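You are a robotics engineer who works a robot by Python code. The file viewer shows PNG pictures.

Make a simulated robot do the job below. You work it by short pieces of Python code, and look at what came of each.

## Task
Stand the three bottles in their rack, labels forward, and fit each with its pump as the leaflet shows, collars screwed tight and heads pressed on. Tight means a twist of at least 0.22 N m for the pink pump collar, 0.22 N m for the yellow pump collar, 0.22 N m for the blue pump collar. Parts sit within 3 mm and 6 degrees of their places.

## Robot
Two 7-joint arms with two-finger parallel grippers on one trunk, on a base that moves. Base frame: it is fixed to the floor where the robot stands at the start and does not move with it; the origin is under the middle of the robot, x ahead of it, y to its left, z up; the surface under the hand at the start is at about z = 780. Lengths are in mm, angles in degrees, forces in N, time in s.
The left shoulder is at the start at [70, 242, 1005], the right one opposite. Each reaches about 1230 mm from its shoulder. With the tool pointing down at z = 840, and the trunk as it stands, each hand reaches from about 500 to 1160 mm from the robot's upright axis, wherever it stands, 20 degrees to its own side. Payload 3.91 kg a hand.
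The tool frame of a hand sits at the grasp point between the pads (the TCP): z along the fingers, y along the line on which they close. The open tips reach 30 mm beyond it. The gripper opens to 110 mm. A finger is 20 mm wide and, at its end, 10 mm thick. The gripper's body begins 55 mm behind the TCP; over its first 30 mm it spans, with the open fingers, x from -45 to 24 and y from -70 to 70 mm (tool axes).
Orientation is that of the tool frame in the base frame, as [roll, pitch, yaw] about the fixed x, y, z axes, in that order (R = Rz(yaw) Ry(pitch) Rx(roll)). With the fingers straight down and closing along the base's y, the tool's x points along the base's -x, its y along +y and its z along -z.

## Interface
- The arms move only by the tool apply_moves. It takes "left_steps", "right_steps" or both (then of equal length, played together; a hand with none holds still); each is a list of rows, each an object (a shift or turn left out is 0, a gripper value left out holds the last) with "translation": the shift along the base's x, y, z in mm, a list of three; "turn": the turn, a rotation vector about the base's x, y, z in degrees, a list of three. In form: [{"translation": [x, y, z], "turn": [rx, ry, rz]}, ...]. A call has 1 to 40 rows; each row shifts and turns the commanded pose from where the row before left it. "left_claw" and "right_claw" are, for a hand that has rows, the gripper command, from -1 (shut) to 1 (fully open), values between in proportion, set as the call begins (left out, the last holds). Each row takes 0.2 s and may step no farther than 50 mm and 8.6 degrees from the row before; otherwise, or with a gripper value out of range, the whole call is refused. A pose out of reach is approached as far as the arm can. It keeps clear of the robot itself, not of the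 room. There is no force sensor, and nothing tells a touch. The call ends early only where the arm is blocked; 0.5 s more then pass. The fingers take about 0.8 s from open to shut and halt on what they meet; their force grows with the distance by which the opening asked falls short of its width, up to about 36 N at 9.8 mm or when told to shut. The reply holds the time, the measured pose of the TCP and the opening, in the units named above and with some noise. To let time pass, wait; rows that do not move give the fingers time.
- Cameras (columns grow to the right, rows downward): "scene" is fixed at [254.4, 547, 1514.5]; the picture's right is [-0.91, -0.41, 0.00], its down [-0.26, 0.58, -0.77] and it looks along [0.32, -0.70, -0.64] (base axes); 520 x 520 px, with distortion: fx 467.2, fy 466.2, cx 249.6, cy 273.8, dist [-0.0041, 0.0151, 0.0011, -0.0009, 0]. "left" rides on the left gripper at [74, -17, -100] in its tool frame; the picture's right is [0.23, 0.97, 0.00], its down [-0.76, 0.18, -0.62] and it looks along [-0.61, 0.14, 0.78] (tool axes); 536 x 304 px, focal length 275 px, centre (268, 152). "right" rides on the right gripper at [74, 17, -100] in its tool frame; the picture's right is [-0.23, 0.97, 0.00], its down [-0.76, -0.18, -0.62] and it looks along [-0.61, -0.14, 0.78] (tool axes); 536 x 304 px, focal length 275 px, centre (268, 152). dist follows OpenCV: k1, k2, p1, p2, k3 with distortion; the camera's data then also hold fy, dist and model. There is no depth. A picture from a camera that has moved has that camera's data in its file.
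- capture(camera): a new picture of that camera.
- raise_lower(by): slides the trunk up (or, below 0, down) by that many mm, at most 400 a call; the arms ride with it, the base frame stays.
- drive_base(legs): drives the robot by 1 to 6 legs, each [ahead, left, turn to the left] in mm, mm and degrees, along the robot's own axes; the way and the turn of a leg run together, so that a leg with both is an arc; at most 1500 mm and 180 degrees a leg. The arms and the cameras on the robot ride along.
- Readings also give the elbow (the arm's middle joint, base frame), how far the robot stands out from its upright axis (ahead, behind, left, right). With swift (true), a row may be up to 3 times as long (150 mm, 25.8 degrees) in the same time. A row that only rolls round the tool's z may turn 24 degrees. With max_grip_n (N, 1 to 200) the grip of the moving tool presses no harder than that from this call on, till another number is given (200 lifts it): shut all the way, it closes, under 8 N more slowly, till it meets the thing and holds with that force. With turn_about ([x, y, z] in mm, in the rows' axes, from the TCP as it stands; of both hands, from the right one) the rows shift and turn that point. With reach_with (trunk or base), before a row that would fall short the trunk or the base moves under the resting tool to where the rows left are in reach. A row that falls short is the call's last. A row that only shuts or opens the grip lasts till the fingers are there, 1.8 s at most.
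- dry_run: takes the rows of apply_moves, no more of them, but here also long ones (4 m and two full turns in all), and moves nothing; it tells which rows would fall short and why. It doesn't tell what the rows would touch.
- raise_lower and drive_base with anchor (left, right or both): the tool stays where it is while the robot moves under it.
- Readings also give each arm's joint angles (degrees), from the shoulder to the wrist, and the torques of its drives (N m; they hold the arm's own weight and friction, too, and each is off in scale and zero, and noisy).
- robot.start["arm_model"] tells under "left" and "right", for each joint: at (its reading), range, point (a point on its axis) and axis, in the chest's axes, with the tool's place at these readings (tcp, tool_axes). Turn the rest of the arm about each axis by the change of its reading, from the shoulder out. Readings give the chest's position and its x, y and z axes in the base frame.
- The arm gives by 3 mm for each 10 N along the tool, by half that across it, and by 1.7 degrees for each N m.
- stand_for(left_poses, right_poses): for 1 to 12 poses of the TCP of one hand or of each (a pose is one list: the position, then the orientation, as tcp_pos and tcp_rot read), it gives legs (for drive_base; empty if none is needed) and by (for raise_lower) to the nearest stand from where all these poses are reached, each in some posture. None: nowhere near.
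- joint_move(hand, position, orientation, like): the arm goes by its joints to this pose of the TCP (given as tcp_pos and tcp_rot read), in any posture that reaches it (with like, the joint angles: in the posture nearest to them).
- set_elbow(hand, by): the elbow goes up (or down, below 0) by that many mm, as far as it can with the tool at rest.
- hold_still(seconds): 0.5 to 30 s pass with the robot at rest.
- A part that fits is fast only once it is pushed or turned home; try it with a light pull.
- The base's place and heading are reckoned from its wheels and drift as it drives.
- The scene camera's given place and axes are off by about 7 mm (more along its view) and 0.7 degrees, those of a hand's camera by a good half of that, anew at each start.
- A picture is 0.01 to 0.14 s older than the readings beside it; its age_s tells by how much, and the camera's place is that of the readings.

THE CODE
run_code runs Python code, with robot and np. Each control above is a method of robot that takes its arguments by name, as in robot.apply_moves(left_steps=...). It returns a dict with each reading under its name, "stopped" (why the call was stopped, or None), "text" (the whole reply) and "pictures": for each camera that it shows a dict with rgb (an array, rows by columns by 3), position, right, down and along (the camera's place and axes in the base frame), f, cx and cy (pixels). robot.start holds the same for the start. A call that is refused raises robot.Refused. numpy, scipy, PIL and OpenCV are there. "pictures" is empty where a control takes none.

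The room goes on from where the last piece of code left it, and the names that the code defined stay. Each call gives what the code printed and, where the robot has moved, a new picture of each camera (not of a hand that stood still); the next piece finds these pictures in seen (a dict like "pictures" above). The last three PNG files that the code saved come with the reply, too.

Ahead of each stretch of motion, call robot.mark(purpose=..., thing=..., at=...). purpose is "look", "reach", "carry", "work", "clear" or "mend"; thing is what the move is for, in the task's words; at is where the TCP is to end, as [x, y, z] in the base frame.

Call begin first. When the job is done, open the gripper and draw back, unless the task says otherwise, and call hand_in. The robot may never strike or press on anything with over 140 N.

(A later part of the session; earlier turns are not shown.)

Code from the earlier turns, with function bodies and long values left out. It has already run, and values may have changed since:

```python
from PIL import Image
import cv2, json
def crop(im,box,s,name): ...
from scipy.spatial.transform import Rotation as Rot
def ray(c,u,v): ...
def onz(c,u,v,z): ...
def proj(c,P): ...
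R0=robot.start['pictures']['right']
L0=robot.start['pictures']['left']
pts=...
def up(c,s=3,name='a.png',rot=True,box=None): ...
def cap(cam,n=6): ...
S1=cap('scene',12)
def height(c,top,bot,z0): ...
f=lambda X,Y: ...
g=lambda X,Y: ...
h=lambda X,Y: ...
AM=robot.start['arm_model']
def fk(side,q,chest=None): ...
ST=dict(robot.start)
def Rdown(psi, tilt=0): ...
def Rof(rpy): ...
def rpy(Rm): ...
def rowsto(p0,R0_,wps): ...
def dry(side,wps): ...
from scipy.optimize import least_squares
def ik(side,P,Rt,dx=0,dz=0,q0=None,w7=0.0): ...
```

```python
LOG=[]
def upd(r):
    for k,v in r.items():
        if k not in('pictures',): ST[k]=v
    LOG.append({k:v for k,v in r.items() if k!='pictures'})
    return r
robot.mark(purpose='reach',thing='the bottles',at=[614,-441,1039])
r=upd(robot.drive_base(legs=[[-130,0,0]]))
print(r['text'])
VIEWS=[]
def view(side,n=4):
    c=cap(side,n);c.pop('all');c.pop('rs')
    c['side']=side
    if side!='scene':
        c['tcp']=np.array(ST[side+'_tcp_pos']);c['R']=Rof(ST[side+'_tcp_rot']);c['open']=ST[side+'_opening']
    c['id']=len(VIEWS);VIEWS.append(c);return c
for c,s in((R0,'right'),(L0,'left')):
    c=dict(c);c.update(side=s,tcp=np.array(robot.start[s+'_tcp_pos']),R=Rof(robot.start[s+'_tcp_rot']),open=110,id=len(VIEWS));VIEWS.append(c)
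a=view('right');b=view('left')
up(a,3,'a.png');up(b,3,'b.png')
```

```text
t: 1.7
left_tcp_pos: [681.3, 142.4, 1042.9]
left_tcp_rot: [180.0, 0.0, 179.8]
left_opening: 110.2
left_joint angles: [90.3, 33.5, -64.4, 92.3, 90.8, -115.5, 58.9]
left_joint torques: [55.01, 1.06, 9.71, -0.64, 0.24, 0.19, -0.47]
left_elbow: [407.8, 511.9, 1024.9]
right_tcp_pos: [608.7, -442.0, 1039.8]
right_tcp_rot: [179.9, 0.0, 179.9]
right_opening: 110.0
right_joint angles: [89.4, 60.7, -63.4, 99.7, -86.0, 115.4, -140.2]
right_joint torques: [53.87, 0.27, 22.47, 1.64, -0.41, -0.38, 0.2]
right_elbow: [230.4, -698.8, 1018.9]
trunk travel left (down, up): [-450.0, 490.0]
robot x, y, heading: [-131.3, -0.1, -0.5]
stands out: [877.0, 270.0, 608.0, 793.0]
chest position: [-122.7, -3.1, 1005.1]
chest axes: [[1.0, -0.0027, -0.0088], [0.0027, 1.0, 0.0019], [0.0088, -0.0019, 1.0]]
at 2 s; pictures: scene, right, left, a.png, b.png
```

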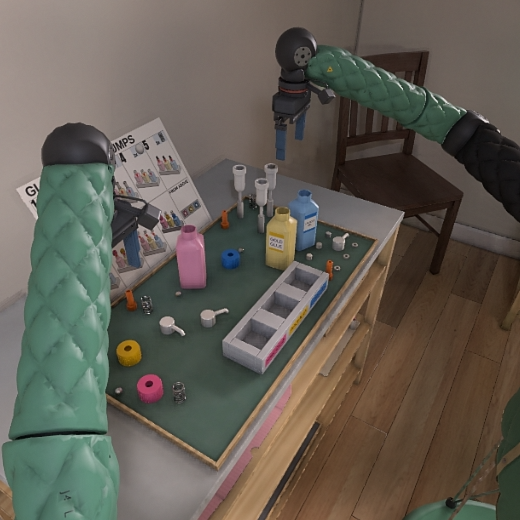

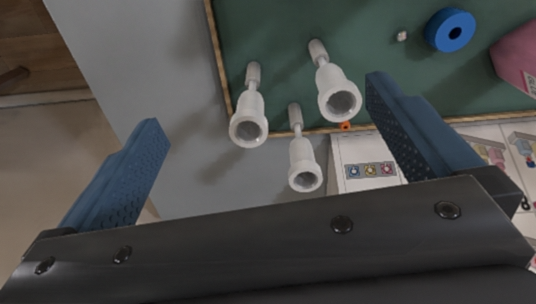

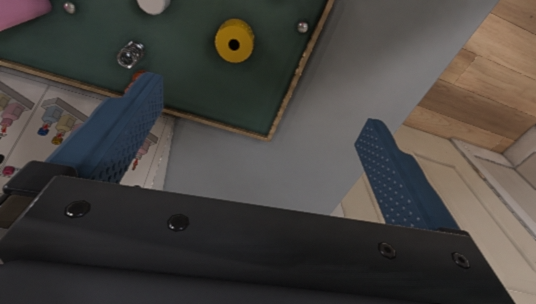

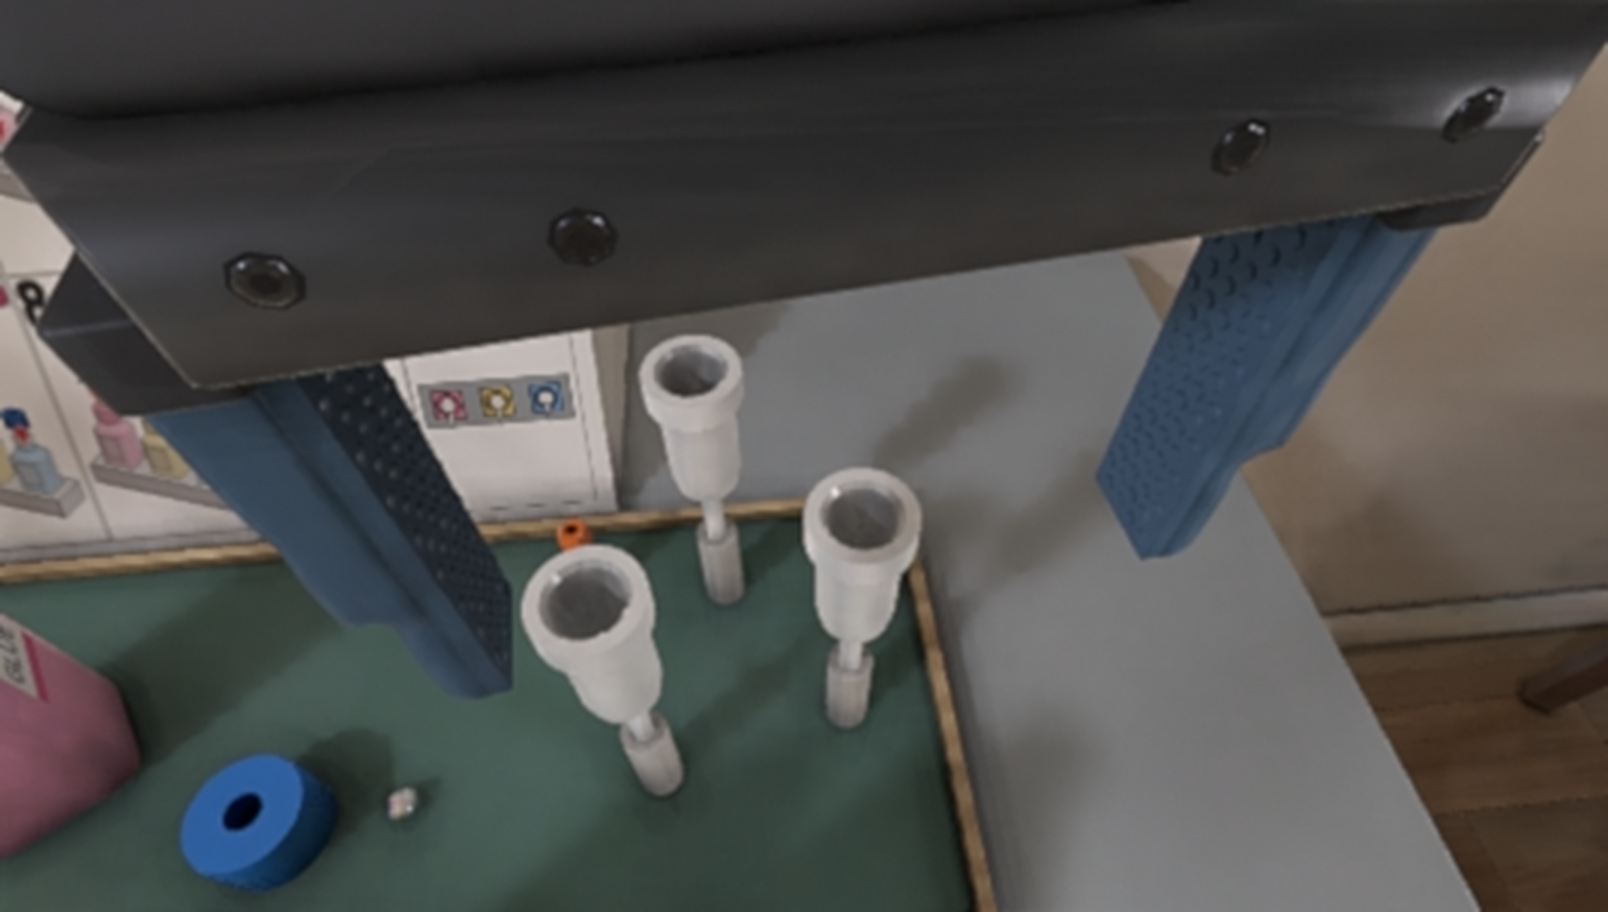

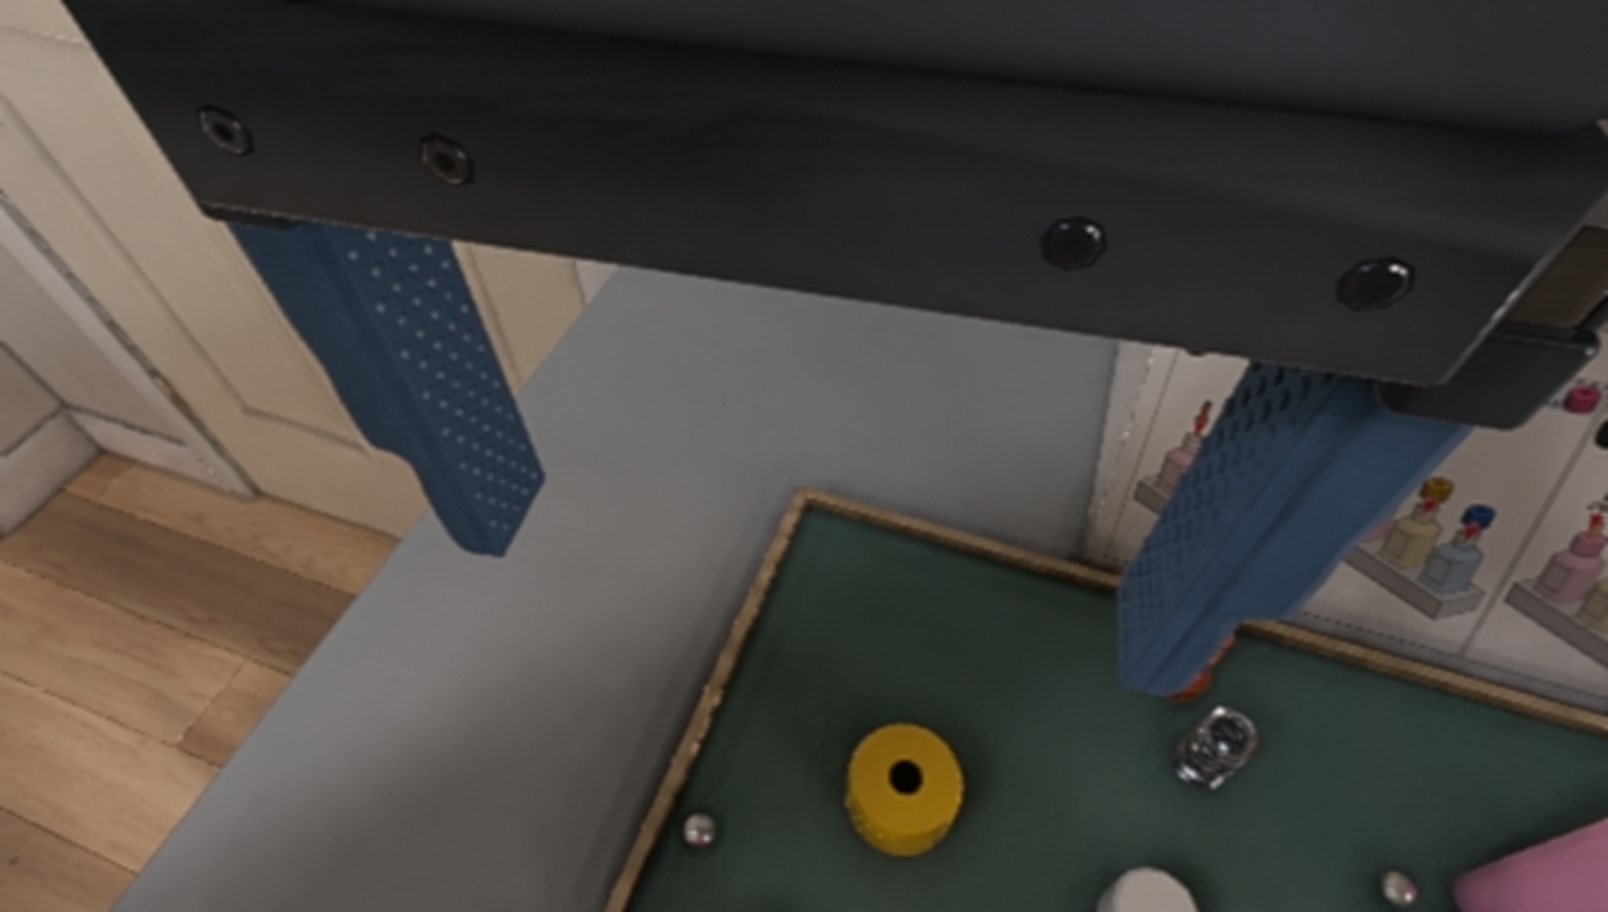

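```python
def camR(c): return np.c_[c['right'],c['down'],c['along']]
for c in VIEWS:
    print(c['side'],c['position'],np.round(c['R'].T@(c['position']-c['tcp']),2).tolist(),np.round(c['R'].T@camR(c),4).T.tolist())
for k in('left','right'): print(r['pictures'][k]['position'] if k in r['pictures'] else None, seen[k]['position'],seen[k]['along']*1000)
print(repr(ST['left_tcp_pos']),repr(ST['left_tcp_rot']),VIEWS[2]['position'].tolist(),VIEWS[2]['along'].tolist())
```

```text
right [ 669.3 -424.8 1139.2] [74.87, 16.5, -99.97] [[-0.2267, 0.974, -0.0011], [-0.7611, -0.1779, -0.6237], [-0.6077, -0.1405, 0.7816]]
left [ 741.1  126.6 1142.3] [73.37, -18.93, -100.01] [[0.2266, 0.974, 0.0003], [-0.7613, 0.1773, -0.6236], [-0.6075, 0.141, 0.7817]]
right [ 536.5 -426.6 1139.8] [72.23, 15.45, -99.97] [[-0.2293, 0.9734, -0.0003], [-0.7606, -0.1793, -0.6238], [-0.6072, -0.1428, 0.7816]]
left [ 608.1  124.6 1144.8] [73.14, -18.06, -101.9] [[0.2275, 0.9738, -0.0021], [-0.7614, 0.1765, -0.6239], [-0.6072, 0.1436, 0.7815]]
None [ 608.1  124.6 1144.8] [ 607.7  141.5 -781.5]
None [ 536.5 -426.6 1139.8] [ 607.  -142.5 -781.8]
[681.3, 142.4, 1042.9] [180.0, 0.0, 179.8] [536.5, -426.6, 1139.8] [0.607, -0.1425, -0.7818]
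at 2 s; pictures: none, as the robot has not moved
```

```python
CMD={'left':[np.array([681.5,143.0,1043.0]),Rdown(-0.1)],'right':[np.array([610.3,-442.5,1039.8]),Rdown(-0.1)]}
def psi_of(Rm): return np.degrees(np.arctan2(-Rm[1,0],-Rm[0,0]))
PSI={'left':-0.1,'right':-0.1}
def plan(side,wps,v=45,w=8.0,rad=35):
    # wps: list of (P,psi[,speed[,tiltR]]) ; returns rows and final pose
    P=[CMD[side][0]];A=[PSI[side]];V=[v];T=[Rot.from_matrix(CMD[side][1]@Rdown(PSI[side]).T).as_rotvec()]
    for x in wps:
        P.append(np.array(x[0],float));A.append(x[1]);V.append(x[2] if len(x)>2 and x[2] else v);T.append(np.array(x[3],float) if len(x)>3 else np.zeros(3))
    X=np.c_[np.array(P),np.array(A),np.array(T)];n=len(X);D=[X[0]];SV=[]
    L=np.linalg.norm(np.diff(X[:,:3],axis=0),axis=1)+1e-6
    cur=X[0]
    for i in range(1,n):
        if i<n-1:
            a=min(rad/L[i-1],.45);b=min(rad/L[i],.45)
            e=X[i]+(X[i-1]-X[i])*a;s=X[i]+(X[i+1]-X[i])*b
        else: e=X[i]
        for t in np.linspace(0,1,41)[1:]: D.append(cur+(e-cur)*t);SV.append(V[i])
        if i<n-1:
            for t in np.linspace(0,1,21)[1:]: D.append((1-t)**2*e+2*t*(1-t)*X[i]+t*t*s);SV.append(V[i]*(1-t)+V[i+1]*t)
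            cur=s
    D=np.array(D);d=np.diff(D,axis=0)
    cost=np.maximum(np.linalg.norm(d[:,:3],axis=1)/np.array(SV),np.hypot(d[:,3],np.degrees(np.linalg.norm(d[:,4:],axis=1)))/w)+1e-9
    s=np.r_[0,np.cumsum(cost)];tot=s[-1]
    N=max(1,int(np.ceil(tot+(1.0 if tot>0.6 else 0))))
    wt=np.ones(N)
    if N>=3: wt[0]=.55;wt[-1]=.45
    u=np.r_[0,np.cumsum(wt)]/wt.sum()*tot
    Y=np.array([np.interp(u,s,D[:,k]) for k in range(7)]).T
    poses=[(y[:3],Rot.from_rotvec(y[4:]).as_matrix()@Rdown(y[3])) for y in Y[1:]]
    return rowsto(CMD[side][0],CMD[side][1],poses),poses,A[-1]
def claw(mm): return float(np.clip(-1+2*mm/110,-1,1))
def status(side):
    p=np.array(ST[side+'_tcp_pos']);Rm=Rof(ST[side+'_tcp_rot'])
    print(side,'t',ST['t'],'cmd',CMD[side][0],round(PSI[side],1),'err',p-CMD[side][0],np.round(Rot.from_matrix(Rm@CMD[side][1].T).as_rotvec(degrees=True),2).tolist(),'open',ST[side+'_opening'],'q',ST[side+'_joint angles'],'tq',ST[side+'_joint torques'])
def move(side,wps,opening=None,grip=None,quiet=False,**kw):
    rows,poses,ps=plan(side,wps,**kw)
    assert len(rows)<=40,len(rows)
    a={side+'_steps':rows}
    if opening is not None: a[side+'_claw']=claw(opening)
    if grip is not None: a['max_grip_n']=grip
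    r=upd(robot.apply_moves(**a))
    CMD[side]=[poses[-1][0].copy(),poses[-1][1]];PSI[side]=ps
    LOG[-1]['cmd']={s:(CMD[s][0].copy(),CMD[s][1].copy()) for s in CMD}
    if r['stopped']: print('STOPPED',r['stopped'],r['text']); raise RuntimeError('stopped')
    if not quiet: status(side)
    return r
def gripto(side,opening,grip=None):
    a={side+'_steps':[{'translation':[0,0,0],'turn':[0,0,0]}],side+'_claw':claw(opening)}
    if grip is not None: a['max_grip_n']=grip
    r=upd(robot.apply_moves(**a));LOG[-1]['cmd']={s:(CMD[s][0].copy(),CMD[s][1].copy()) for s in CMD};status(side);return r
_view=view
def view(side,n=4):
    c=_view(side,n)
    if side!='scene':
        c['cmd']=(CMD[side][0].copy(),CMD[side][1].copy())
        print('view',c['id'],side,'cam in cmd frame',np.round(c['cmd'][1].T@(c['position']-c['cmd'][0]),2).tolist(),'in read frame',np.round(c['R'].T@(c['position']-c['tcp']),2).tolist())
    return c
robot.mark(purpose='reach',thing='blue bottle',at=[544,-423,897])
r=move('right',[((515,-405,1020),-30)],opening=82)
print(r['text'])
a=view('right');up(a,3,'a.png')
b=cap('left',1);print(b['position'],b['along']*1000)
```

```text
right t 3.8 cmd [ 515. -405. 1020.] -30 err [0.5 1.8 1.1] [-0.05, -0.09, -0.1] open 82.1 q [97.7, 68.1, -74.6, 114.8, -78.0, 108.8, -101.0] tq [47.22, -3.68, 22.72, -0.64, -0.39, -0.52, 0.16]
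t: 3.8
left_tcp_pos: [683.8, 142.9, 1042.1]
left_tcp_rot: [180.0, -0.1, 179.9]
left_opening: 110.2
left_joint angles: [90.2, 33.5, -64.5, 92.3, 90.8, -115.4, 58.8]
left_joint torques: [56.92, 1.99, 10.28, -0.59, 0.27, 0.1, -0.46]
left_elbow: [411.8, 511.0, 1022.1]
right_tcp_pos: [515.5, -403.2, 1021.1]
right_tcp_rot: [-180.0, 0.1, 149.9]
right_opening: 82.1
right_joint angles: [97.7, 68.1, -74.6, 114.8, -78.0, 108.8, -101.0]
right_joint torques: [47.22, -3.68, 22.72, -0.64, -0.39, -0.52, 0.16]
right_elbow: [168.9, -731.8, 1046.5]
right joints allow a turn about the tool's z of: [270.0, -70.0]
trunk travel left (down, up): [-450.0, 490.0]
robot x, y, heading: [-130.8, -0.1, -0.4]
stands out: [878.0, 270.0, 608.0, 822.0]
chest position: [-123.3, -1.2, 1006.2]
chest axes: [[1.0, -0.0025, -0.0094], [0.0025, 1.0, 0.0019], [0.0094, -0.0019, 1.0]]
view 4 right cam in cmd frame [74.48, 18.2, -100.5] in read frame [73.87, 16.26, -99.53]
[ 609.6  124.5 1141.9] [ 605.9  141.1 -782.9]
at 4 s; pictures: scene, right, a.png
```

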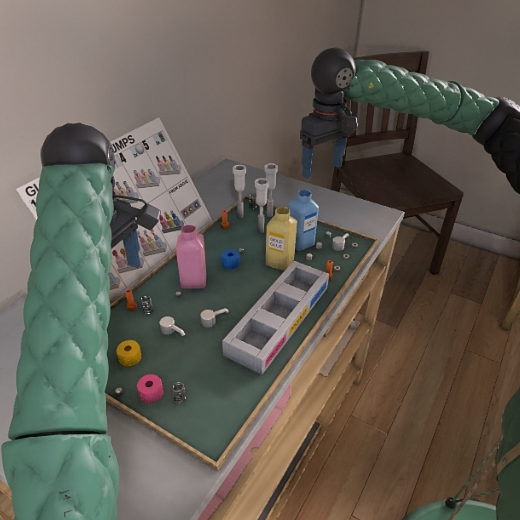

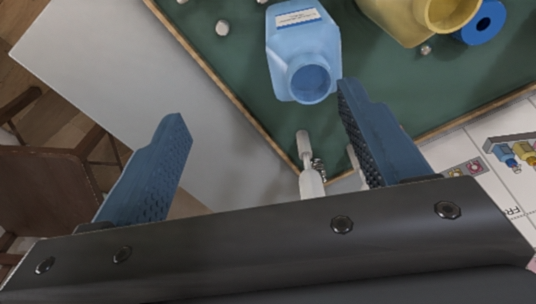

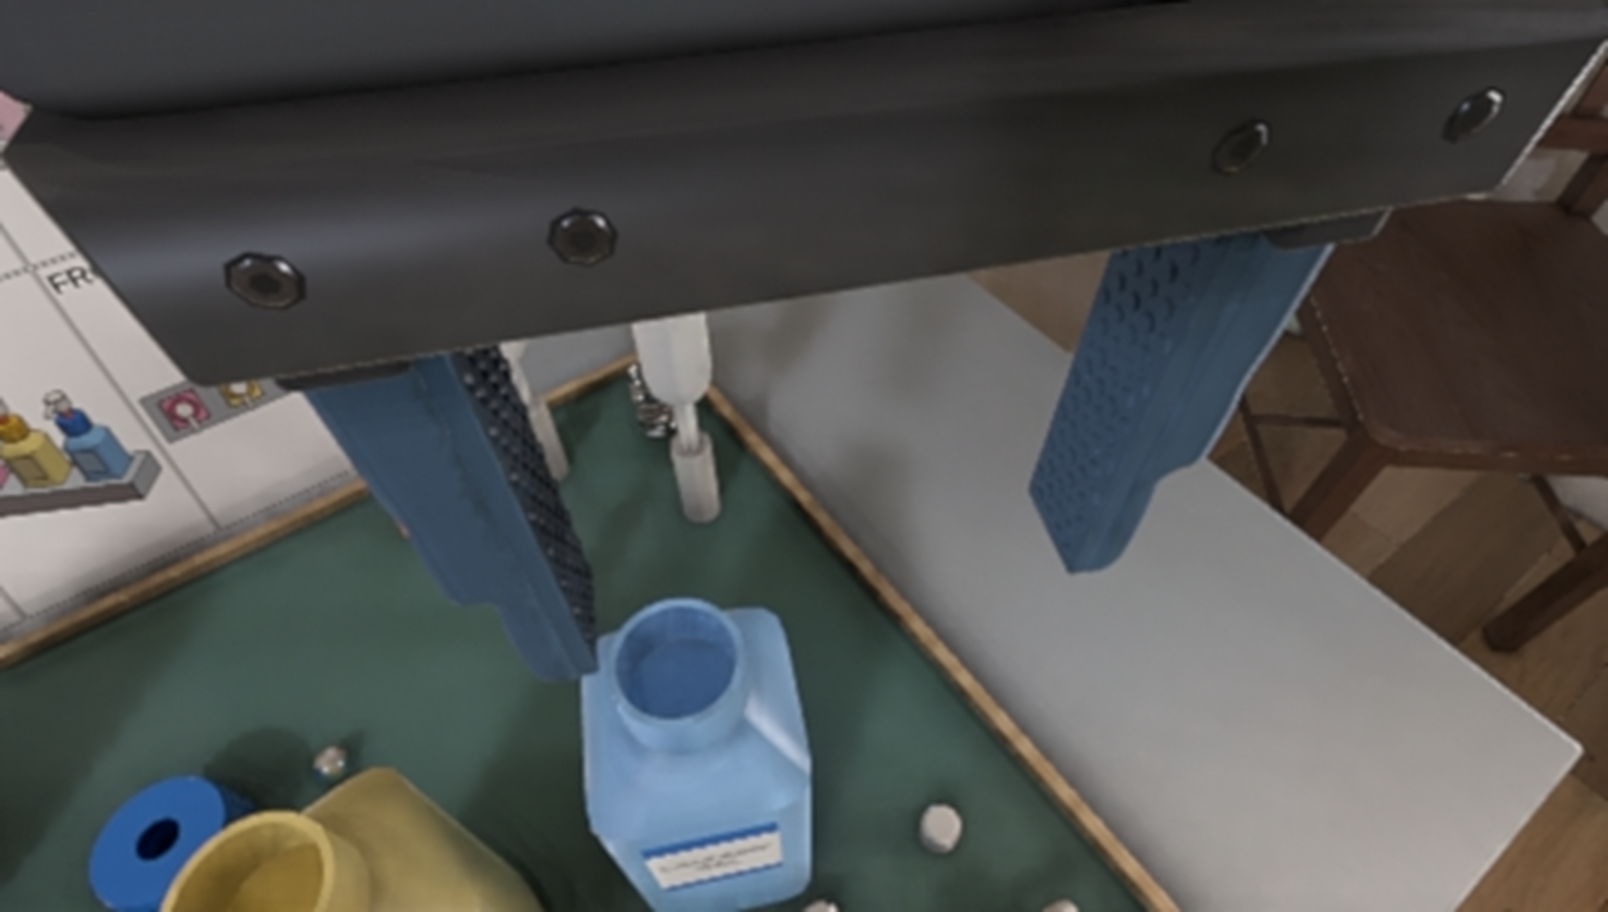

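```python
def ortho(M):
    U,_,Vt=np.linalg.svd(M);return U@Vt
NOM={'right':(np.array([74.,17,-100]),ortho(np.array([[-0.2272,0.9738,0],[-0.7610,-0.1776,-0.6239],[-0.6076,-0.1418,0.7815]]).T)),
     'left':(np.array([74.,-17,-100]),ortho(np.array([[0.2272,0.9738,0],[-0.7610,0.1776,-0.6239],[-0.6076,0.1418,0.7815]]).T))}
CAL={'right':np.zeros(6),'left':np.zeros(6),'scene':np.zeros(6)}
def toolcam(side,cal=None):
    cal=CAL[side] if cal is None else cal
    p,Rm=NOM[side];Rm=Rot.from_rotvec(np.radians(cal[3:6])).as_matrix()@Rm
    return {'position':p+cal[:3],'right':Rm[:,0],'down':Rm[:,1],'along':Rm[:,2],'f':274.9,'cx':268.,'cy':152.}
def camof(v,cal=None,dp=None):
    side=v['side'];cal=CAL[side] if cal is None else cal
    if side=='scene':
        Rm=Rot.from_rotvec(np.radians(cal[3:6])).as_matrix()@camR(v);c=dict(v);c.update(position=v['position']+cal[:3],right=Rm[:,0],down=Rm[:,1],along=Rm[:,2]);return c
    t=toolcam(side,cal);P,Rm=v['cmd']
    dp=v.get('dp') if dp is None else dp
    if dp is not None: P=P+dp[:3];Rm=Rot.from_rotvec(np.radians(dp[3:])).as_matrix()@Rm
    c=dict(t);c['position']=P+Rm@t['position']
    for k in('right','down','along'): c[k]=Rm@t[k]
    c['rgb']=v['rgb'];return c
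VIEWS[2]['cmd']=(np.array([610.3,-442.5,1039.8]),Rdown(-0.1));VIEWS[3]['cmd']=(np.array([681.5,143.0,1043.0]),Rdown(-0.1))
for i in(0,1): VIEWS[i]['cmd']=(VIEWS[i]['tcp'],VIEWS[i]['R'])
S1.pop('all');S1.pop('rs');S1['side']='scene';S1['id']=len(VIEWS);VIEWS.append(S1)
U=lambda X,Y,s=3:(536-X/s,304-Y/s)
for side,op,obs in [('right',110,[(1097,478),(1143,558),(511,590),(512,688)]),('right',82,[(1030,489),(1070,572),(594,577),(598,672)]),('left',110,[(1119,592),(1122,686),(545,478),(503,556)])]:
    P=np.array([[-10,-op/2,30],[10,-op/2,30],[-10,op/2,30],[10,op/2,30]])
    print(side,op,(np.array([536,304])-proj(toolcam(side),P))*3,obs)
    print([onz(toolcam(side),*U(*o),30).round(1).tolist() for o in obs])
def zoom(v,cx,cy,hw,name,s=None,marks=(),rot=True,gain=1.0):
    # crop about raw pixel (cx,cy); ticks give raw pixel coordinates
    im=np.clip(np.asarray(v['rgb'],float)*gain,0,255).astype(np.uint8);x0,y0=int(cx-hw),int(cy-hw);s=s or max(2,int(900/(2*hw)))
    I=np.array(Image.fromarray(im).crop((x0,y0,x0+2*hw,y0+2*hw)).resize((2*hw*s,2*hw*s),Image.BICUBIC))
    for m in marks:
        m=np.atleast_2d(m)
        for q in m: cv2.circle(I,(int((q[0]-x0)*s),int((q[1]-y0)*s)),1,(255,0,0),-1)
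    step=5 if hw<=20 else 10 if hw<=50 else 20
    for k in range((x0//step+1)*step,x0+2*hw,step): cv2.line(I,((k-x0)*s,0),((k-x0)*s,8),(255,255,0),1);cv2.putText(I,str(k),((k-x0)*s-12,22),0,.4,(255,255,0),1)
    for k in range((y0//step+1)*step,y0+2*hw,step): cv2.line(I,(0,(k-y0)*s),(8,(k-y0)*s),(255,255,0),1);cv2.putText(I,str(k),(10,(k-y0)*s+4),0,.4,(255,255,0),1)
    if name: Image.fromarray(I).save(name)
    return I
def tile(ims,name,cols=None):
    cols=cols or len(ims);h=max(i.shape[0] for i in ims);w=max(i.shape[1] for i in ims);rows=(len(ims)+cols-1)//cols
    O=np.zeros((rows*(h+4),cols*(w+4),3),np.uint8)
    for k,i in enumerate(ims): O[k//cols*(h+4):k//cols*(h+4)+i.shape[0],k%cols*(w+4):k%cols*(w+4)+i.shape[1]]=i
    Image.fromarray(O).save(name)
tile([zoom(VIEWS[4],345,98,30,None,s=12,gain=1.5),zoom(VIEWS[4],180,132,30,None,s=12,gain=1.5)],'a.png')
```

```text
right 110 [[1062.4  478.3]
 [1108.1  563.4]
 [ 489.8  590. ]
 [ 489.3  695. ]] [(1097, 478), (1143, 558), (511, 590), (512, 688)]
[[-8.5, -61.7, 30.0], [10.4, -61.7, 30.0], [-9.1, 51.3, 30.0], [9.6, 51.4, 30.0]]
right 82 [[ 995.7  491.3]
 [1036.6  578.6]
 [ 569.3  574.5]
 [ 575.9  676.6]] [(1030, 489), (1070, 572), (594, 577), (598, 672)]
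[[-9.0, -47.7, 30.0], [10.1, -47.4, 30.0], [-8.5, 36.7, 30.0], [10.0, 37.4, 30.0]]
left 110 [[1118.2  590. ]
 [1118.7  695. ]
 [ 545.6  478.3]
 [ 499.9  563.4]] [(1119, 592), (1122, 686), (545, 478), (503, 556)]
[[-9.6, -55.1, 30.0], [8.3, -55.5, 30.0], [-10.0, 55.1, 30.0], [8.4, 55.1, 30.0]]
at 4 s; pictures: a.png
```

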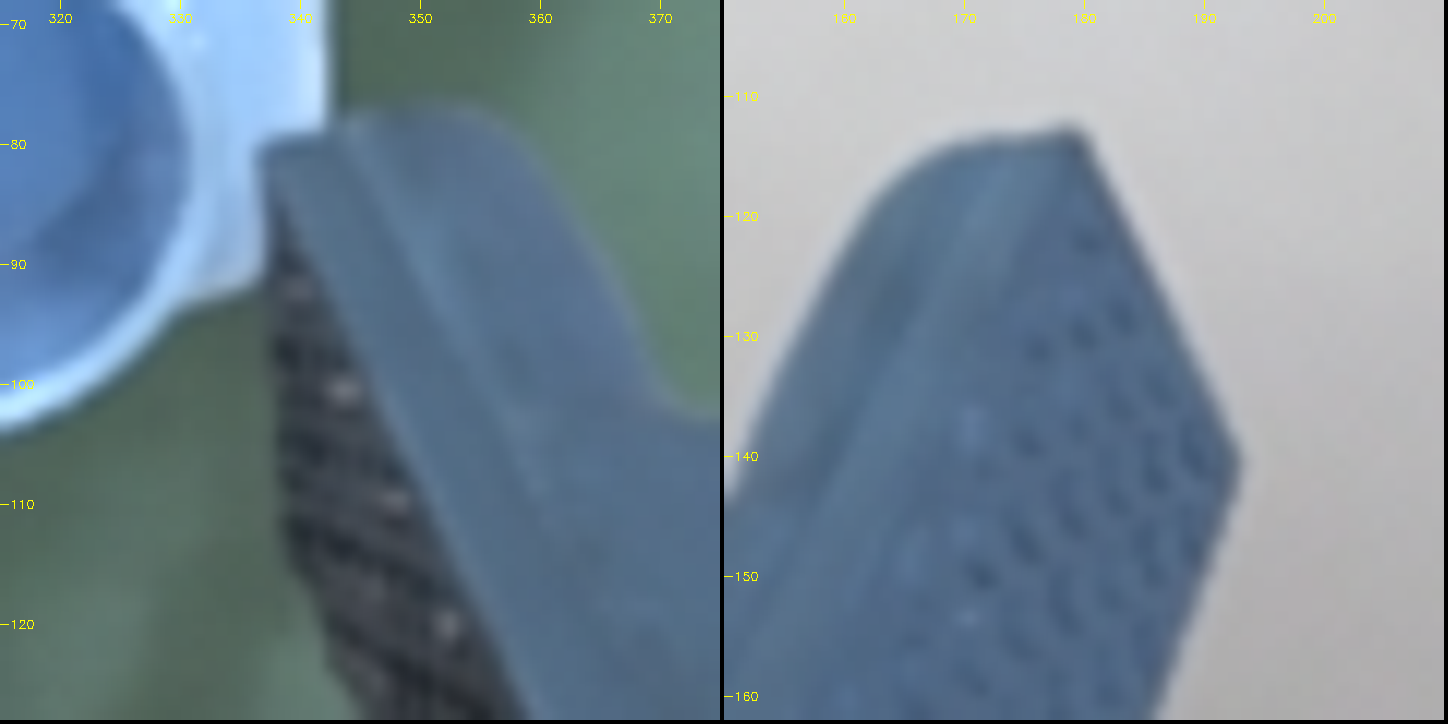

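```python
from scipy.ndimage import map_coordinates,gaussian_filter
from scipy.optimize import minimize
CAL['right']=np.array([-2.0,5.0,3.0,0,0,0])
def samp(c,P,img=None,order=1):
    img=c['rgb'] if img is None else img
    uv=proj(c,P.reshape(-1,3))
    o=np.stack([map_coordinates(np.asarray(img[...,k],float),[uv[:,1]-.5,uv[:,0]-.5],order=order,mode='constant',cval=0) for k in range(3)],-1)
    return o.reshape(P.shape[:-1]+(3,))
def rect(v,P,hw=30,px=450,circ=(),gain=1.2,name=None,poly=(),grid=None,c=None):
    # top view on the plane z=P[2]; up = +x, left = +y
    c=camof(v) if c is None else c;s=px/(2*hw);g=(np.arange(px)+.5)/s-hw
    X=P[0]-g[:,None]+0*g[None,:];Y=P[1]-g[None,:]+0*g[:,None]
    I=np.clip(samp(c,np.stack([X,Y,0*X+P[2]],-1),order=3)*gain,0,255).astype(np.uint8).copy()
    to=lambda x,y:(int(round((P[1]-y+hw)*s)),int(round((P[0]-x+hw)*s)))
    step=grid or (5 if hw<=20 else 10 if hw<=50 else 20)
    for k in range(int((P[0]-hw)//step+1)*step,int(P[0]+hw),step): y=to(k,0)[1];cv2.line(I,(0,y),(7,y),(255,255,0),1);cv2.putText(I,str(k),(9,y+4),0,.35,(255,255,0),1)
    for k in range(int((P[1]-hw)//step+1)*step,int(P[1]+hw),step): x=to(0,k)[0];cv2.line(I,(x,0),(x,7),(255,255,0),1);cv2.putText(I,str(k),(x-14,19),0,.35,(255,255,0),1)
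    def pl(Q):
        Q=np.atleast_2d(Q);o=c['position'];return o+(Q-o)*((P[2]-o[2])/(Q[:,2]-o[2]))[:,None]
    for q in circ:
        z=q[3] if len(q)>3 else P[2];a=np.linspace(0,2*np.pi,36,endpoint=False)
        for w in pl(np.c_[q[0]+q[2]*np.cos(a),q[1]+q[2]*np.sin(a),0*a+z]): cv2.circle(I,to(w[0],w[1]),1,(255,0,0),-1)
        w=pl([q[0],q[1],z])[0];cv2.drawMarker(I,to(w[0],w[1]),(255,0,0),0,7,1)
    for Q in poly:
        for w in pl(np.array(Q,float)): cv2.circle(I,to(w[0],w[1]),1,(255,0,0),-1)
    cv2.putText(I,'v%s z%.1f'%(v.get('id'),P[2]),(px-110,px-6),0,.4,(0,255,255),1)
    if name: Image.fromarray(I).save(name)
    return I
def fitc(v,P,r,search=4,pol=0,arc=(0,360),dr=1.0,fixr=False,c=None,wt=None):
    # horizontal circle at height P[2]; pol=+1: brighter outside, -1: brighter inside, 0: any colour edge; arc in degrees (base azimuth)
    c=camof(v) if c is None else c;a=np.radians(np.linspace(arc[0],arc[1],60,endpoint=False));e=np.c_[np.cos(a),np.sin(a),0*a]
    pxm=np.linalg.norm(np.array(P)-c['position'])/c['f'];h=0.6*pxm
    img=gaussian_filter(np.asarray(c['rgb'],float),(.4,.4,0))
    def sc(X):
        X=np.atleast_2d(X);C=np.c_[X[:,0],X[:,1],0*X[:,0]+P[2]][:,None,:];R_=X[:,2][:,None,None]
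        A=samp(c,C+(R_+h)*e,img);B=samp(c,C+(R_-h)*e,img);d=A-B
        if wt is not None: g=(d@np.array(wt))*pol
        else: g=np.linalg.norm(d,axis=-1) if pol==0 else d.sum(-1)*pol
        g=g*((A.sum(-1)>0)&(B.sum(-1)>0))
        return (np.sign(g)*np.sqrt(np.abs(g)+4)-2*np.sign(g)).mean(1)
    st=max(.3,pxm*.5);gx=np.arange(-search,search+1e-6,st);gr=[0] if fixr else np.arange(-dr,dr+1e-6,st)
    G=np.array([[P[0]+i,P[1]+j,r+k] for i in gx for j in gx for k in gr]);x=G[np.argmax(sc(G))]
    for stp in(st/2,st/4,st/8,st/16):
        G=np.array([x+[i*stp,j*stp,k*stp] for i in(-2,-1,0,1,2) for j in(-2,-1,0,1,2) for k in([0] if fixr else(-2,-1,0,1,2))]);s=sc(G);x=G[np.argmax(s)]
    return np.array([x[0],x[1],P[2]]),round(float(x[2]),2),round(float(s.max()),1)
V=VIEWS
tile([rect(V[0],(744,-474,937),25),rect(V[2],(744,-474,937),25),rect(V[2],(660,-429,937),25),rect(V[2],(669,-515,937),25),rect(V[4],(544,-423,935),40),rect(V[4],(565,-326,935),40),rect(V[2],(673,-268,811),35),rect(V[4],(673,-268,811),35),rect(V[3],(724,92,811),35)],'a.png',3)
```

```text
at 4 s; pictures: a.png
```

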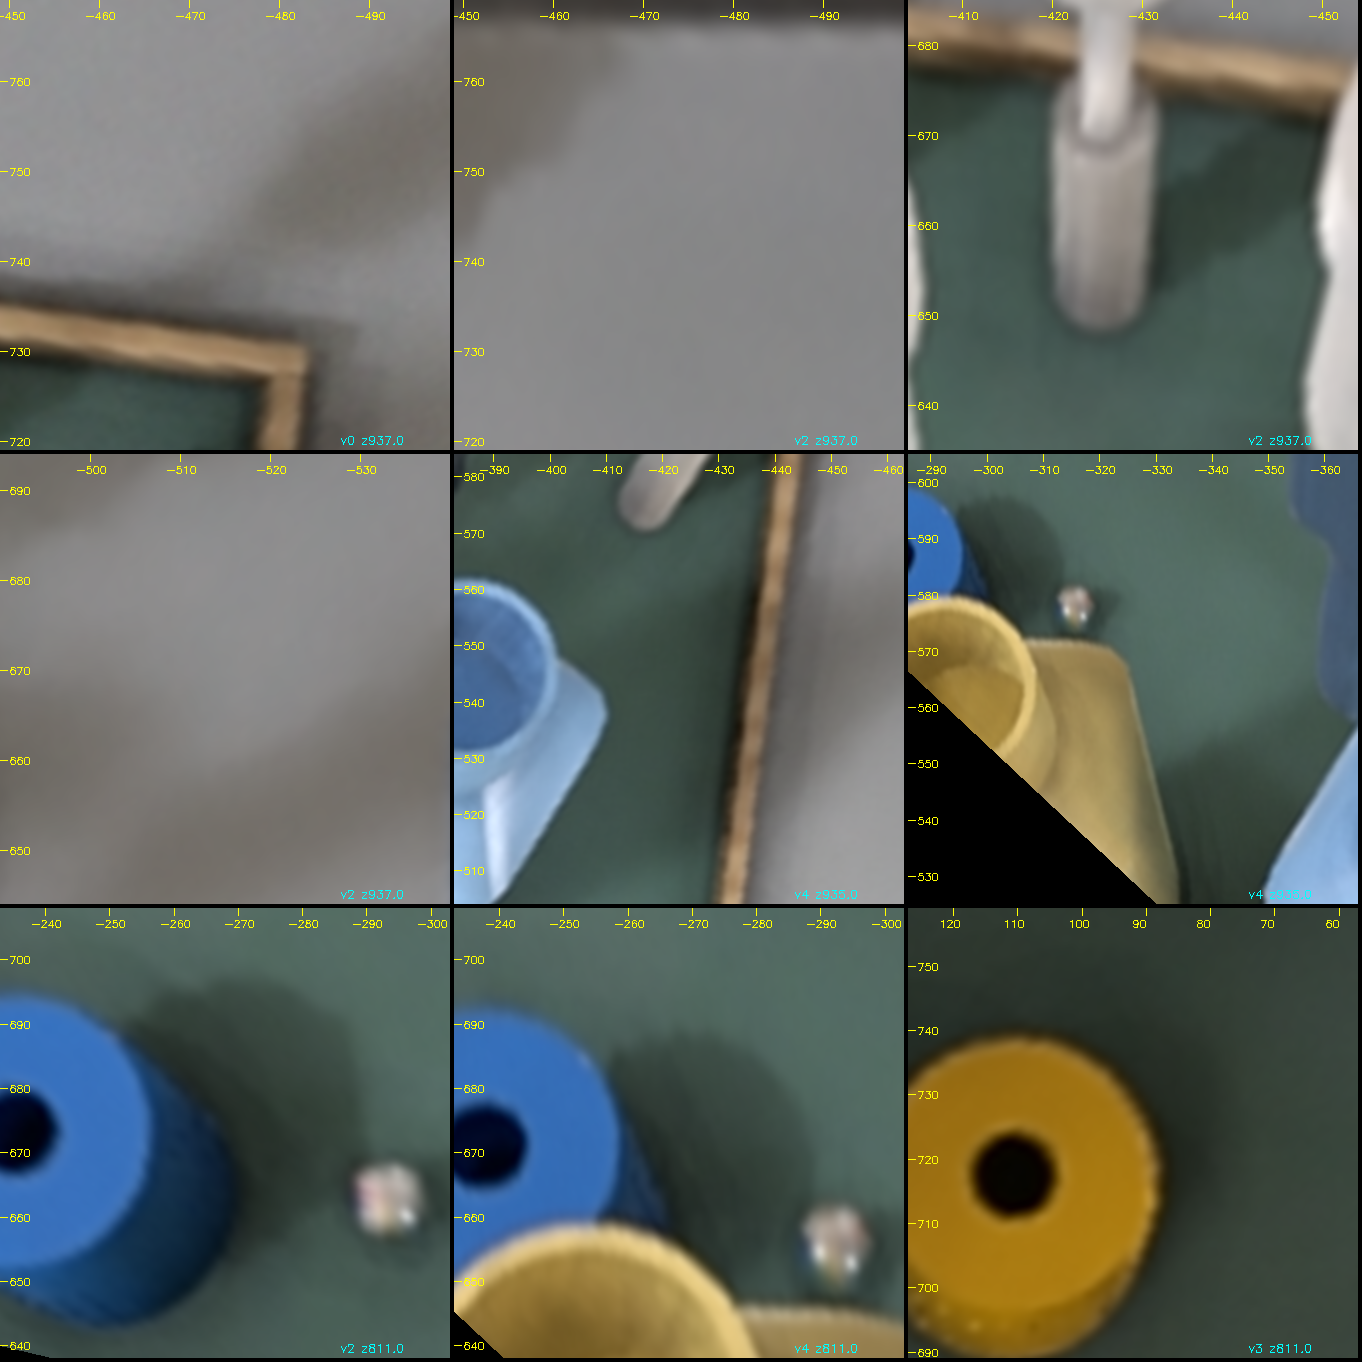

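```python
OBS={}
def ob(i,n,uv,s=0.5): OBS[(i,n)]=(np.array(uv,float),s)
for n,uv in {'body1':g(196,102),'body2':g(374,213),'body3':g(450,94),'blueN':g(719,305),'yelN':g(541,445),'pinkN':h(631,112),'bluC':g(123,796),'ball3':g(211,758),'ball2':h(547,628),'ball1':(118.6,390.8),'yelC':(127.8,348.4),'pis2':g(77,451)}.items(): ob(5,n,uv,.4)
for i,d in {0:{'body1':(777,752),'pis2':(600,845),'fr4':(1007,738)},2:{'body1':(692,370),'body2':(587,598),'body3':(862,515),'pis2':(571,529),'bluC':(242,811),'ball3':(402,803)},4:{'blueN':(678,658),'bluC':(158,839),'ball3':(330,763)},1:{'fr1':(740,722)},3:{'fr1':(802,488),'yelC':(905,777),'ball1':(699,830),'ball2':(1399,888)}}.items():
    for n,p in d.items(): ob(i,n,U(*p),.5)
ob(5,'fr1',(45.5,358.3),1);OBS.pop((0,'fr4'))
FING=[('right',110,[U(1097,478),U(1143,558),U(511,590),U(512,688)]),('right',82.1,[(193.2,140.3),(179.6,112.6),(338.2,112),(336.3,80.0)]),('left',110.2,[U(1119,592),U(1122,686),U(545,478),U(503,556)])]
PT={}
EQZ=[['body1','body2','body3'],['blueN','yelN','pinkN'],['ball1','ball2','ball3'],['bluC','yelC','pinkC']]
EXTRA=[]
def tri(n):
    A=np.zeros((3,3));b=np.zeros(3);k=0
    for (i,m),(uv,s) in OBS.items():
        if m==n: o,d=ray(camof(V[i]),*uv);M=np.eye(3)-np.outer(d,d);A+=M;b+=M@o;k+=1
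    if k==1: return o+d*(830-o[2])/d[2]
    return np.linalg.solve(A+1e-9*np.eye(3),b)
from scipy.sparse import lil_matrix
def BA(verbose=True,sp=0.6,sr=0.08):
    names=sorted({n for _,n in OBS});vids=sorted({i for i,_ in OBS if V[i]['side']!='scene'})
    x0=np.r_[CAL['right'],CAL['left'],CAL['scene'],np.zeros(6),9.2,np.concatenate([PT[n] if n in PT else tri(n) for n in names]),np.zeros(6*len(vids))]
    byv={}
    for (i,n),(uv,s) in OBS.items(): byv.setdefault(i,[]).append((names.index(n),uv,s))
    byv={i:(np.array([a[0] for a in l]),np.array([a[1] for a in l]),np.array([a[2] for a in l])) for i,l in byv.items()}
    def un(x): return {'right':x[:6],'left':x[6:12],'scene':x[12:18]},x[18:24],x[24],x[25:25+3*len(names)].reshape(-1,3),dict(zip(vids,x[25+3*len(names):].reshape(-1,6)))
    def f(x,det=False):
        cal,lo,fw,P,dp=un(x);r=[];D={}
        for i,(ix,uv,s) in byv.items():
            v=V[i];e=proj(camof(v,cal[v['side']],dp.get(i)),P[ix])-uv;r.append((e/s[:,None]).ravel())
            if det: D[i]={names[j]:e[k].round(1).tolist() for k,j in enumerate(ix)}
        for side,op,o in FING:
            e=proj(toolcam(side,cal[side]),[[-fw,-op/2,30],[fw,-op/2,30],[-fw,op/2,30],[fw,op/2,30]])-np.array(o);r.append(e.ravel()/.6)
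            if det: D[side,op]=e.round(1).tolist()
        for s in('right','left'): r.append(cal[s]/[3,3,3,.4,.4,.4])
        r.append(cal['scene']/[8,8,8,.8,.8,.8]);r.append(lo/[1,1,1,.1,.1,.1])
        for i in vids:
            d=dp[i]-(lo if V[i]['side']=='left' else 0)
            r.append(d/([3,3,1.2,.15,.15,.3] if i<2 else V[i].get('sig',[sp]*3+[sr]*3)))
        for grp in EQZ:
            z=[P[names.index(n),2] for n in grp if n in names]
            if len(z)>1: r.append((np.array(z)-np.mean(z))/.3)
        PP=dict(zip(names,P))
        for fn in EXTRA: r.append(np.atleast_1d(fn(PP)))
        return D if det else np.concatenate(r)
    R_=least_squares(f,x0,loss='soft_l1',f_scale=2,max_nfev=25,x_scale='jac')
    cal,lo,fw,P,dp=un(R_.x)
    for k in cal: CAL[k]=cal[k].copy()
    for n,p in zip(names,P): PT[n]=p.copy()
    for i in vids: V[i]['dp']=dp[i].copy()
    global LOFF;LOFF=lo
    if verbose:
        print('cost',round(R_.cost,1),'n',len(R_.fun),'fw',round(fw,2),'left off',lo.round(2).tolist())
        for k in cal: print(k,cal[k].round(2).tolist())
        print({n:PT[n].round(1).tolist() for n in names})
        if verbose>1:
            for k,d in f(R_.x,True).items(): print(k,d,dp[k].round(2).tolist() if k in dp else '')
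BA(2)
```

```text
cost 241.6 n 147 fw 9.21 left off [-0.76, -1.3, 2.44, -0.07, -0.0, -0.08]
right [-1.69, 3.44, 3.03, -0.31, -0.25, -0.36]
left [0.7, 1.19, -0.34, 0.29, 0.08, 0.26]
scene [0.59, 2.81, -2.86, 0.02, 0.04, 0.16]
{'ball1': [679.0, 182.0, 813.4], 'ball2': [716.1, -74.9, 813.6], 'ball3': [660.5, -292.2, 813.4], 'bluC': [664.8, -243.2, 829.8], 'blueN': [562.2, -391.8, 896.7], 'body1': [723.0, -426.6, 957.3], 'body2': [647.1, -390.3, 957.3], 'body3': [655.2, -463.1, 957.6], 'fr1': [848.5, 179.3, 809.3], 'pinkN': [756.2, -212.4, 896.6], 'pis2': [741.9, -369.2, 856.3], 'yelC': [710.3, 108.0, 830.0], 'yelN': [585.5, -374.5, 896.7]}
5 {'body1': [1.2, 0.5], 'body2': [0.8, -1.0], 'body3': [-0.4, 0.5], 'blueN': [-10.9, 16.2], 'yelN': [0.0, -0.0], 'pinkN': [-0.1, -0.6], 'bluC': [0.3, -0.8], 'ball3': [-0.4, -1.3], 'ball2': [-2.2, 2.4], 'ball1': [0.4, -0.9], 'yelC': [-0.2, 1.1], 'pis2': [0.5, 0.1], 'fr1': [2.0, 1.6]} 
0 {'body1': [-0.3, -0.2], 'pis2': [0.5, 0.1]} [-10.12, 1.16, 0.04, 0.1, 0.0, 0.01]
2 {'body1': [0.6, 2.8], 'body2': [0.3, 0.1], 'body3': [-0.2, -0.2], 'pis2': [-0.5, 0.1], 'bluC': [-0.1, -0.5], 'ball3': [0.0, -1.1]} [-0.74, 0.47, 0.81, -0.01, 0.06, 0.09]
4 {'blueN': [-0.6, -6.4], 'bluC': [0.5, 0.1], 'ball3': [0.2, 0.2]} [2.28, -1.03, 1.71, 0.0, -0.22, -0.07]
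1 {'fr1': [-0.0, -0.2]} [-7.54, -2.81, 2.11, -0.09, 0.04, -0.06]
3 {'fr1': [0.0, 0.6], 'yelC': [-0.5, -0.1], 'ball1': [0.8, 0.2], 'ball2': [-0.5, -0.3]} [-0.84, -1.66, 3.28, -0.1, -0.02, -0.13]
('right', 110) [[0.2, -0.1], [0.6, -0.1], [-0.6, -0.5], [-0.4, -0.6]] 
('right', 82.1) [[0.0, -0.2], [0.2, 0.2], [0.0, 0.0], [-0.5, 0.1]] 
('left', 110.2) [[0.0, 0.6], [0.7, -0.0], [-0.1, -0.3], [-0.2, -0.4]]
at 4 s; pictures: none, as the robot has not moved
```

```python
PT['blueN']=tri('blueN');print(PT['blueN'])
for n in('yelN','pinkN'): PT[n]=onz(camof(V[5]),*OBS[(5,n)][0],PT['blueN'][2])
BA(2)
```

```text
[ 537.9 -383.8  953.9]
cost 9.3 n 147 fw 9.16 left off [-0.03, 0.14, -0.02, 0.01, 0.0, -0.01]
right [-3.12, 3.33, 2.7, -0.28, 0.35, -0.44]
left [0.63, 0.15, 0.36, -0.01, -0.03, 0.01]
scene [-0.39, -1.37, -6.12, 0.67, 0.47, 1.01]
{'ball1': [684.5, 187.9, 790.9], 'ball2': [724.8, -80.9, 790.9], 'ball3': [667.8, -285.6, 791.0], 'bluC': [671.0, -234.7, 810.6], 'blueN': [547.2, -386.2, 931.5], 'body1': [740.2, -428.1, 933.8], 'body2': [660.0, -387.8, 933.8], 'body3': [669.7, -469.1, 933.7], 'fr1': [861.5, 186.5, 788.2], 'pinkN': [719.3, -139.9, 931.5], 'pis2': [755.7, -366.3, 833.1], 'yelC': [717.0, 111.3, 810.6], 'yelN': [565.8, -292.6, 931.5]}
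5 {'body1': [0.2, 0.1], 'body2': [0.0, 0.0], 'body3': [-0.0, -0.1], 'blueN': [-0.1, -0.1], 'yelN': [-0.0, 0.0], 'pinkN': [-0.0, 0.0], 'bluC': [0.2, 0.1], 'ball3': [-0.2, -0.0], 'ball2': [-0.1, -0.1], 'ball1': [0.1, -0.0], 'yelC': [-0.0, 0.1], 'pis2': [-0.2, -0.0], 'fr1': [-0.1, 0.1]} 
0 {'body1': [-0.1, 0.1], 'pis2': [0.1, -0.2]} [-0.45, 0.68, 0.23, 0.03, 0.03, 0.07]
2 {'body1': [0.2, -0.0], 'body2': [0.0, 0.0], 'body3': [0.0, -0.0], 'pis2': [-0.3, 0.1], 'bluC': [-0.1, -0.1], 'ball3': [-0.2, -0.2]} [-0.18, -0.43, -0.29, -0.06, 0.02, 0.0]
4 {'blueN': [-0.0, -0.0], 'bluC': [0.2, 0.1], 'ball3': [0.1, 0.0]} [0.21, 0.34, 0.27, 0.04, -0.03, 0.0]
1 {'fr1': [-0.0, -0.1]} [-1.68, -0.42, -0.12, 0.01, 0.02, -0.01]
3 {'fr1': [-0.0, 0.1], 'yelC': [-0.1, -0.0], 'ball1': [0.1, 0.1], 'ball2': [0.1, -0.1]} [0.02, 0.21, 0.01, 0.03, -0.01, -0.02]
('right', 110) [[-0.1, -0.1], [0.4, -0.1], [-0.2, -0.2], [-0.1, -0.4]] 
('right', 82.1) [[-0.2, -0.1], [0.1, 0.2], [0.4, 0.3], [-0.2, 0.4]] 
('left', 110.2) [[-0.4, 0.4], [0.4, -0.2], [0.0, -0.2], [-0.0, -0.1]]
at 4 s; pictures: none, as the robot has not moved
```

```python
SC=camof(V[5]);Z0=785.5
print(height(SC,f(100,725),f(105,838),Z0),height(SC,f(428,872),f(420,995),Z0))
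for n,ps in {'rack':[(100,725),(428,872),(948,192),(675,87)],'p':[(205,700),(403,797),(540,634),(335,548)],'y':[(408,468),(603,550),(718,410),(525,332)],'b':[(588,258),(775,335),(875,210),(693,140)]}.items():
    Q=np.array([onz(SC,*f(*p),828) for p in ps]);print(n,Q[:,:2].round(1).tolist(),Q.mean(0),np.linalg.norm(Q-np.roll(Q,1,0),axis=1))
print('yel',onz(SC,*g(412,880),Z0),onz(SC,*g(555,925),Z0))
print('blu',onz(SC,*g(680,770),Z0),onz(SC,*g(800,715),Z0))
print('pink',onz(SC,*h(570,585),Z0),onz(SC,*h(765,585),Z0))
for k,p in pts.items(): print(k,onz(SC,*p,Z0)[:2],end='; ')
def sq(c,yaw,a,b,z,r=0,n=12):
    pts_=[]
    for sx,sy,a0 in((1,1,0),(-1,1,90),(-1,-1,180),(1,-1,270)):
        for t in np.radians(np.linspace(a0,a0+90,4)): pts_.append([sx*(a/2-r)+r*np.cos(t),sy*(b/2-r)+r*np.sin(t)])
    pts_=np.array(pts_);o=[]
    for i in range(16):
        p,q=pts_[i],pts_[(i+1)%16]
        o+= [p+(q-p)*t for t in np.linspace(0,1,n,endpoint=False)] if i%4==3 else [p]
    o=np.array(o);y=np.radians(yaw);M=np.array([[np.cos(y),-np.sin(y)],[np.sin(y),np.cos(y)]])
    return np.c_[o@M.T+np.array(c[:2]),np.full(len(o),z)]
print(fitc(V[4],PT['blueN'],15,arc=(-130,70)))
b=PT['blueN']
tile([rect(V[4],b,60,700,circ=[(b[0],b[1],15)],poly=[sq(b,-30,56,56,893,6),sq(b,-30,56,56,Z0,6)]),rect(V[4],b,60,700)],'a.png')
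```

```text
(array([554. ,  28.2, 785.5]), array([553.8,  28.1, 827.5])) (array([464.3,  38.4, 785.5]), array([463.5,  38.1, 831.2]))
rack [[553.6, 28.5], [464.5, 35.6], [431.1, -247.1], [517.0, -257.9]] [ 491.5 -110.2  828. ] [288.7  89.4 284.7  86.5]
p [[534.5, 10.6], [478.9, 17.7], [469.8, -43.9], [527.6, -48.7]] [502.7 -16.1 828. ] [59.7 56.  62.3 58. ]
y [[522.7, -82.6], [466.5, -77.0], [458.3, -137.0], [515.6, -143.0]] [ 490.8 -109.9  828. ] [60.9 56.5 60.6 57.6]
b [[511.6, -178.0], [454.7, -170.7], [447.1, -231.0], [503.7, -237.7]] [ 479.3 -204.3  828. ] [60.2 57.4 60.7 57. ]
yel [ 588.8 -264.   785.5] [ 541.6 -263.   785.5]
blu [ 534.5 -350.3  785.5] [ 509.9 -393.9  785.5]
pink [ 731.7 -103.7  785.5] [ 681.3 -127.6  785.5]
mat1 [860.  184.9]; mat2 [452.7 238.2]; mat3 [ 371.5 -485.8]; mat4 [ 772.4 -525.1]; pinkB [ 712.2 -121. ]; yelB [ 558.5 -282.7]; bluB [ 535.3 -374.1]; pinkC [629.4 170.1]; yelC [713.9 118.5]; bluC [ 668.4 -230.3]; ball1 [687.6 185.7]; ball2 [728.6 -84.8]; ball3 [ 670.  -291.3]; spr1 [576.3 154.3]; spr2 [758.2  -6.1]; spr3 [ 728.3 -486. ]; pis1 [795.6  -1.9]; pis2 [ 755.4 -365.4]; pis3 [ 435.6 -283.7]; head1 [689.5  21.1]; head2 [622.2 -32.9]; head3 [ 451.2 -407.3]; st1 [ 737.7 -424.8]; st2 [ 657.8 -386.3]; st3 [ 667.1 -466.7]; rack_a [553.5  27.3]; rack_b [465.5  38. ]; leafL [851.9  45.1]; leafR [ 794.8 -370.3]; (array([ 549.8, -387.2,  931.5]), 13.86, 5.0)
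at 4 s; pictures: a.png
```

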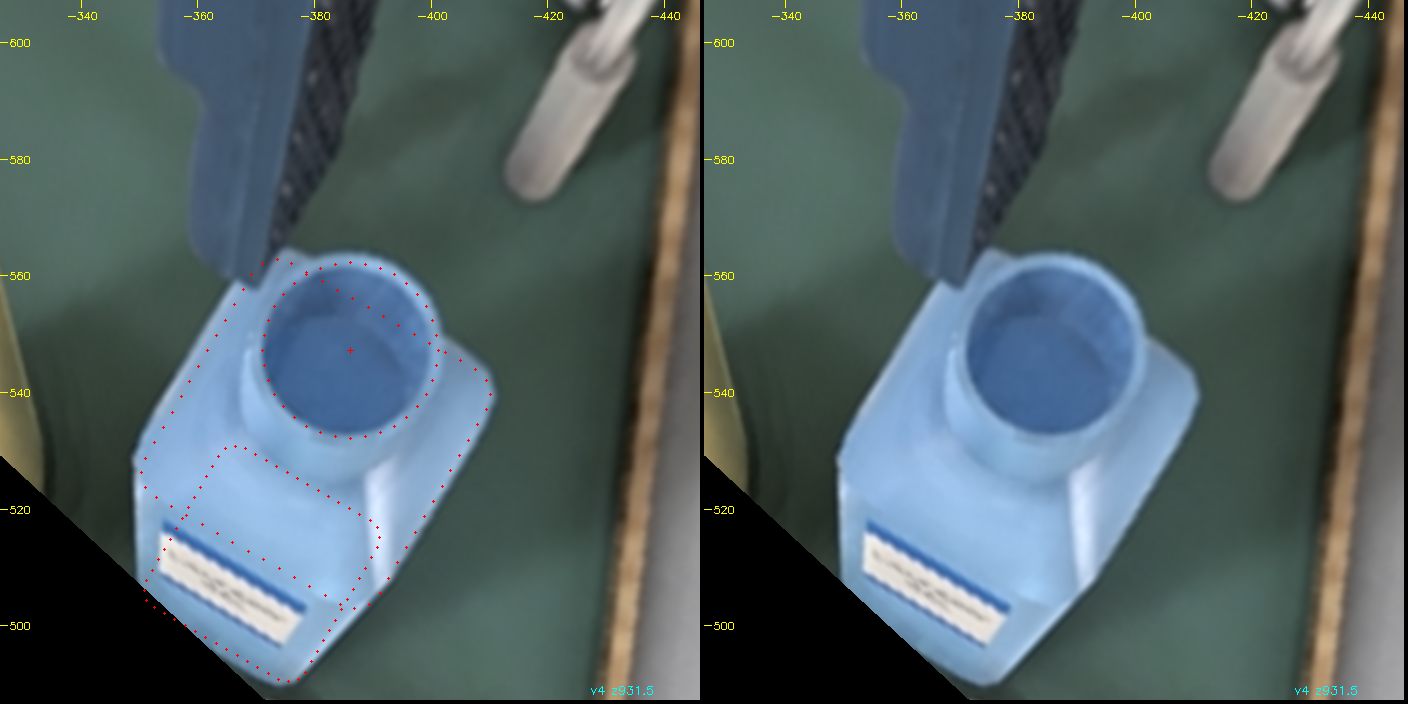

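```python
r=move('right',[((546,-385.5,985),-31.3),((547.5,-386.3,940),-31.3,25)])
a=view('right')
b=PT['blueN']
tile([rect(a,b,50,700,circ=[(b[0],b[1],15)],poly=[sq(b,-31.3,57,57,895,6),sq(b,-31.3,57,57,Z0,6)]),rect(a,b,50,700)],'a.png')
up(a,3,'b.png')
```

```text
right t 5.0 cmd [ 547.5 -386.3  940. ] -31.3 err [0.2 1.9 0.4] [-0.0, 0.0, 0.2] open 82.1 q [91.6, 66.1, -77.3, 114.3, -84.0, 102.3, -100.2] tq [50.09, 0.74, 23.92, 0.27, -0.56, -0.43, 0.1]
view 6 right cam in cmd frame [73.98, 18.69, -99.6] in read frame [73.1, 17.22, -99.2]
at 5 s; pictures: scene, right, a.png, b.png
```

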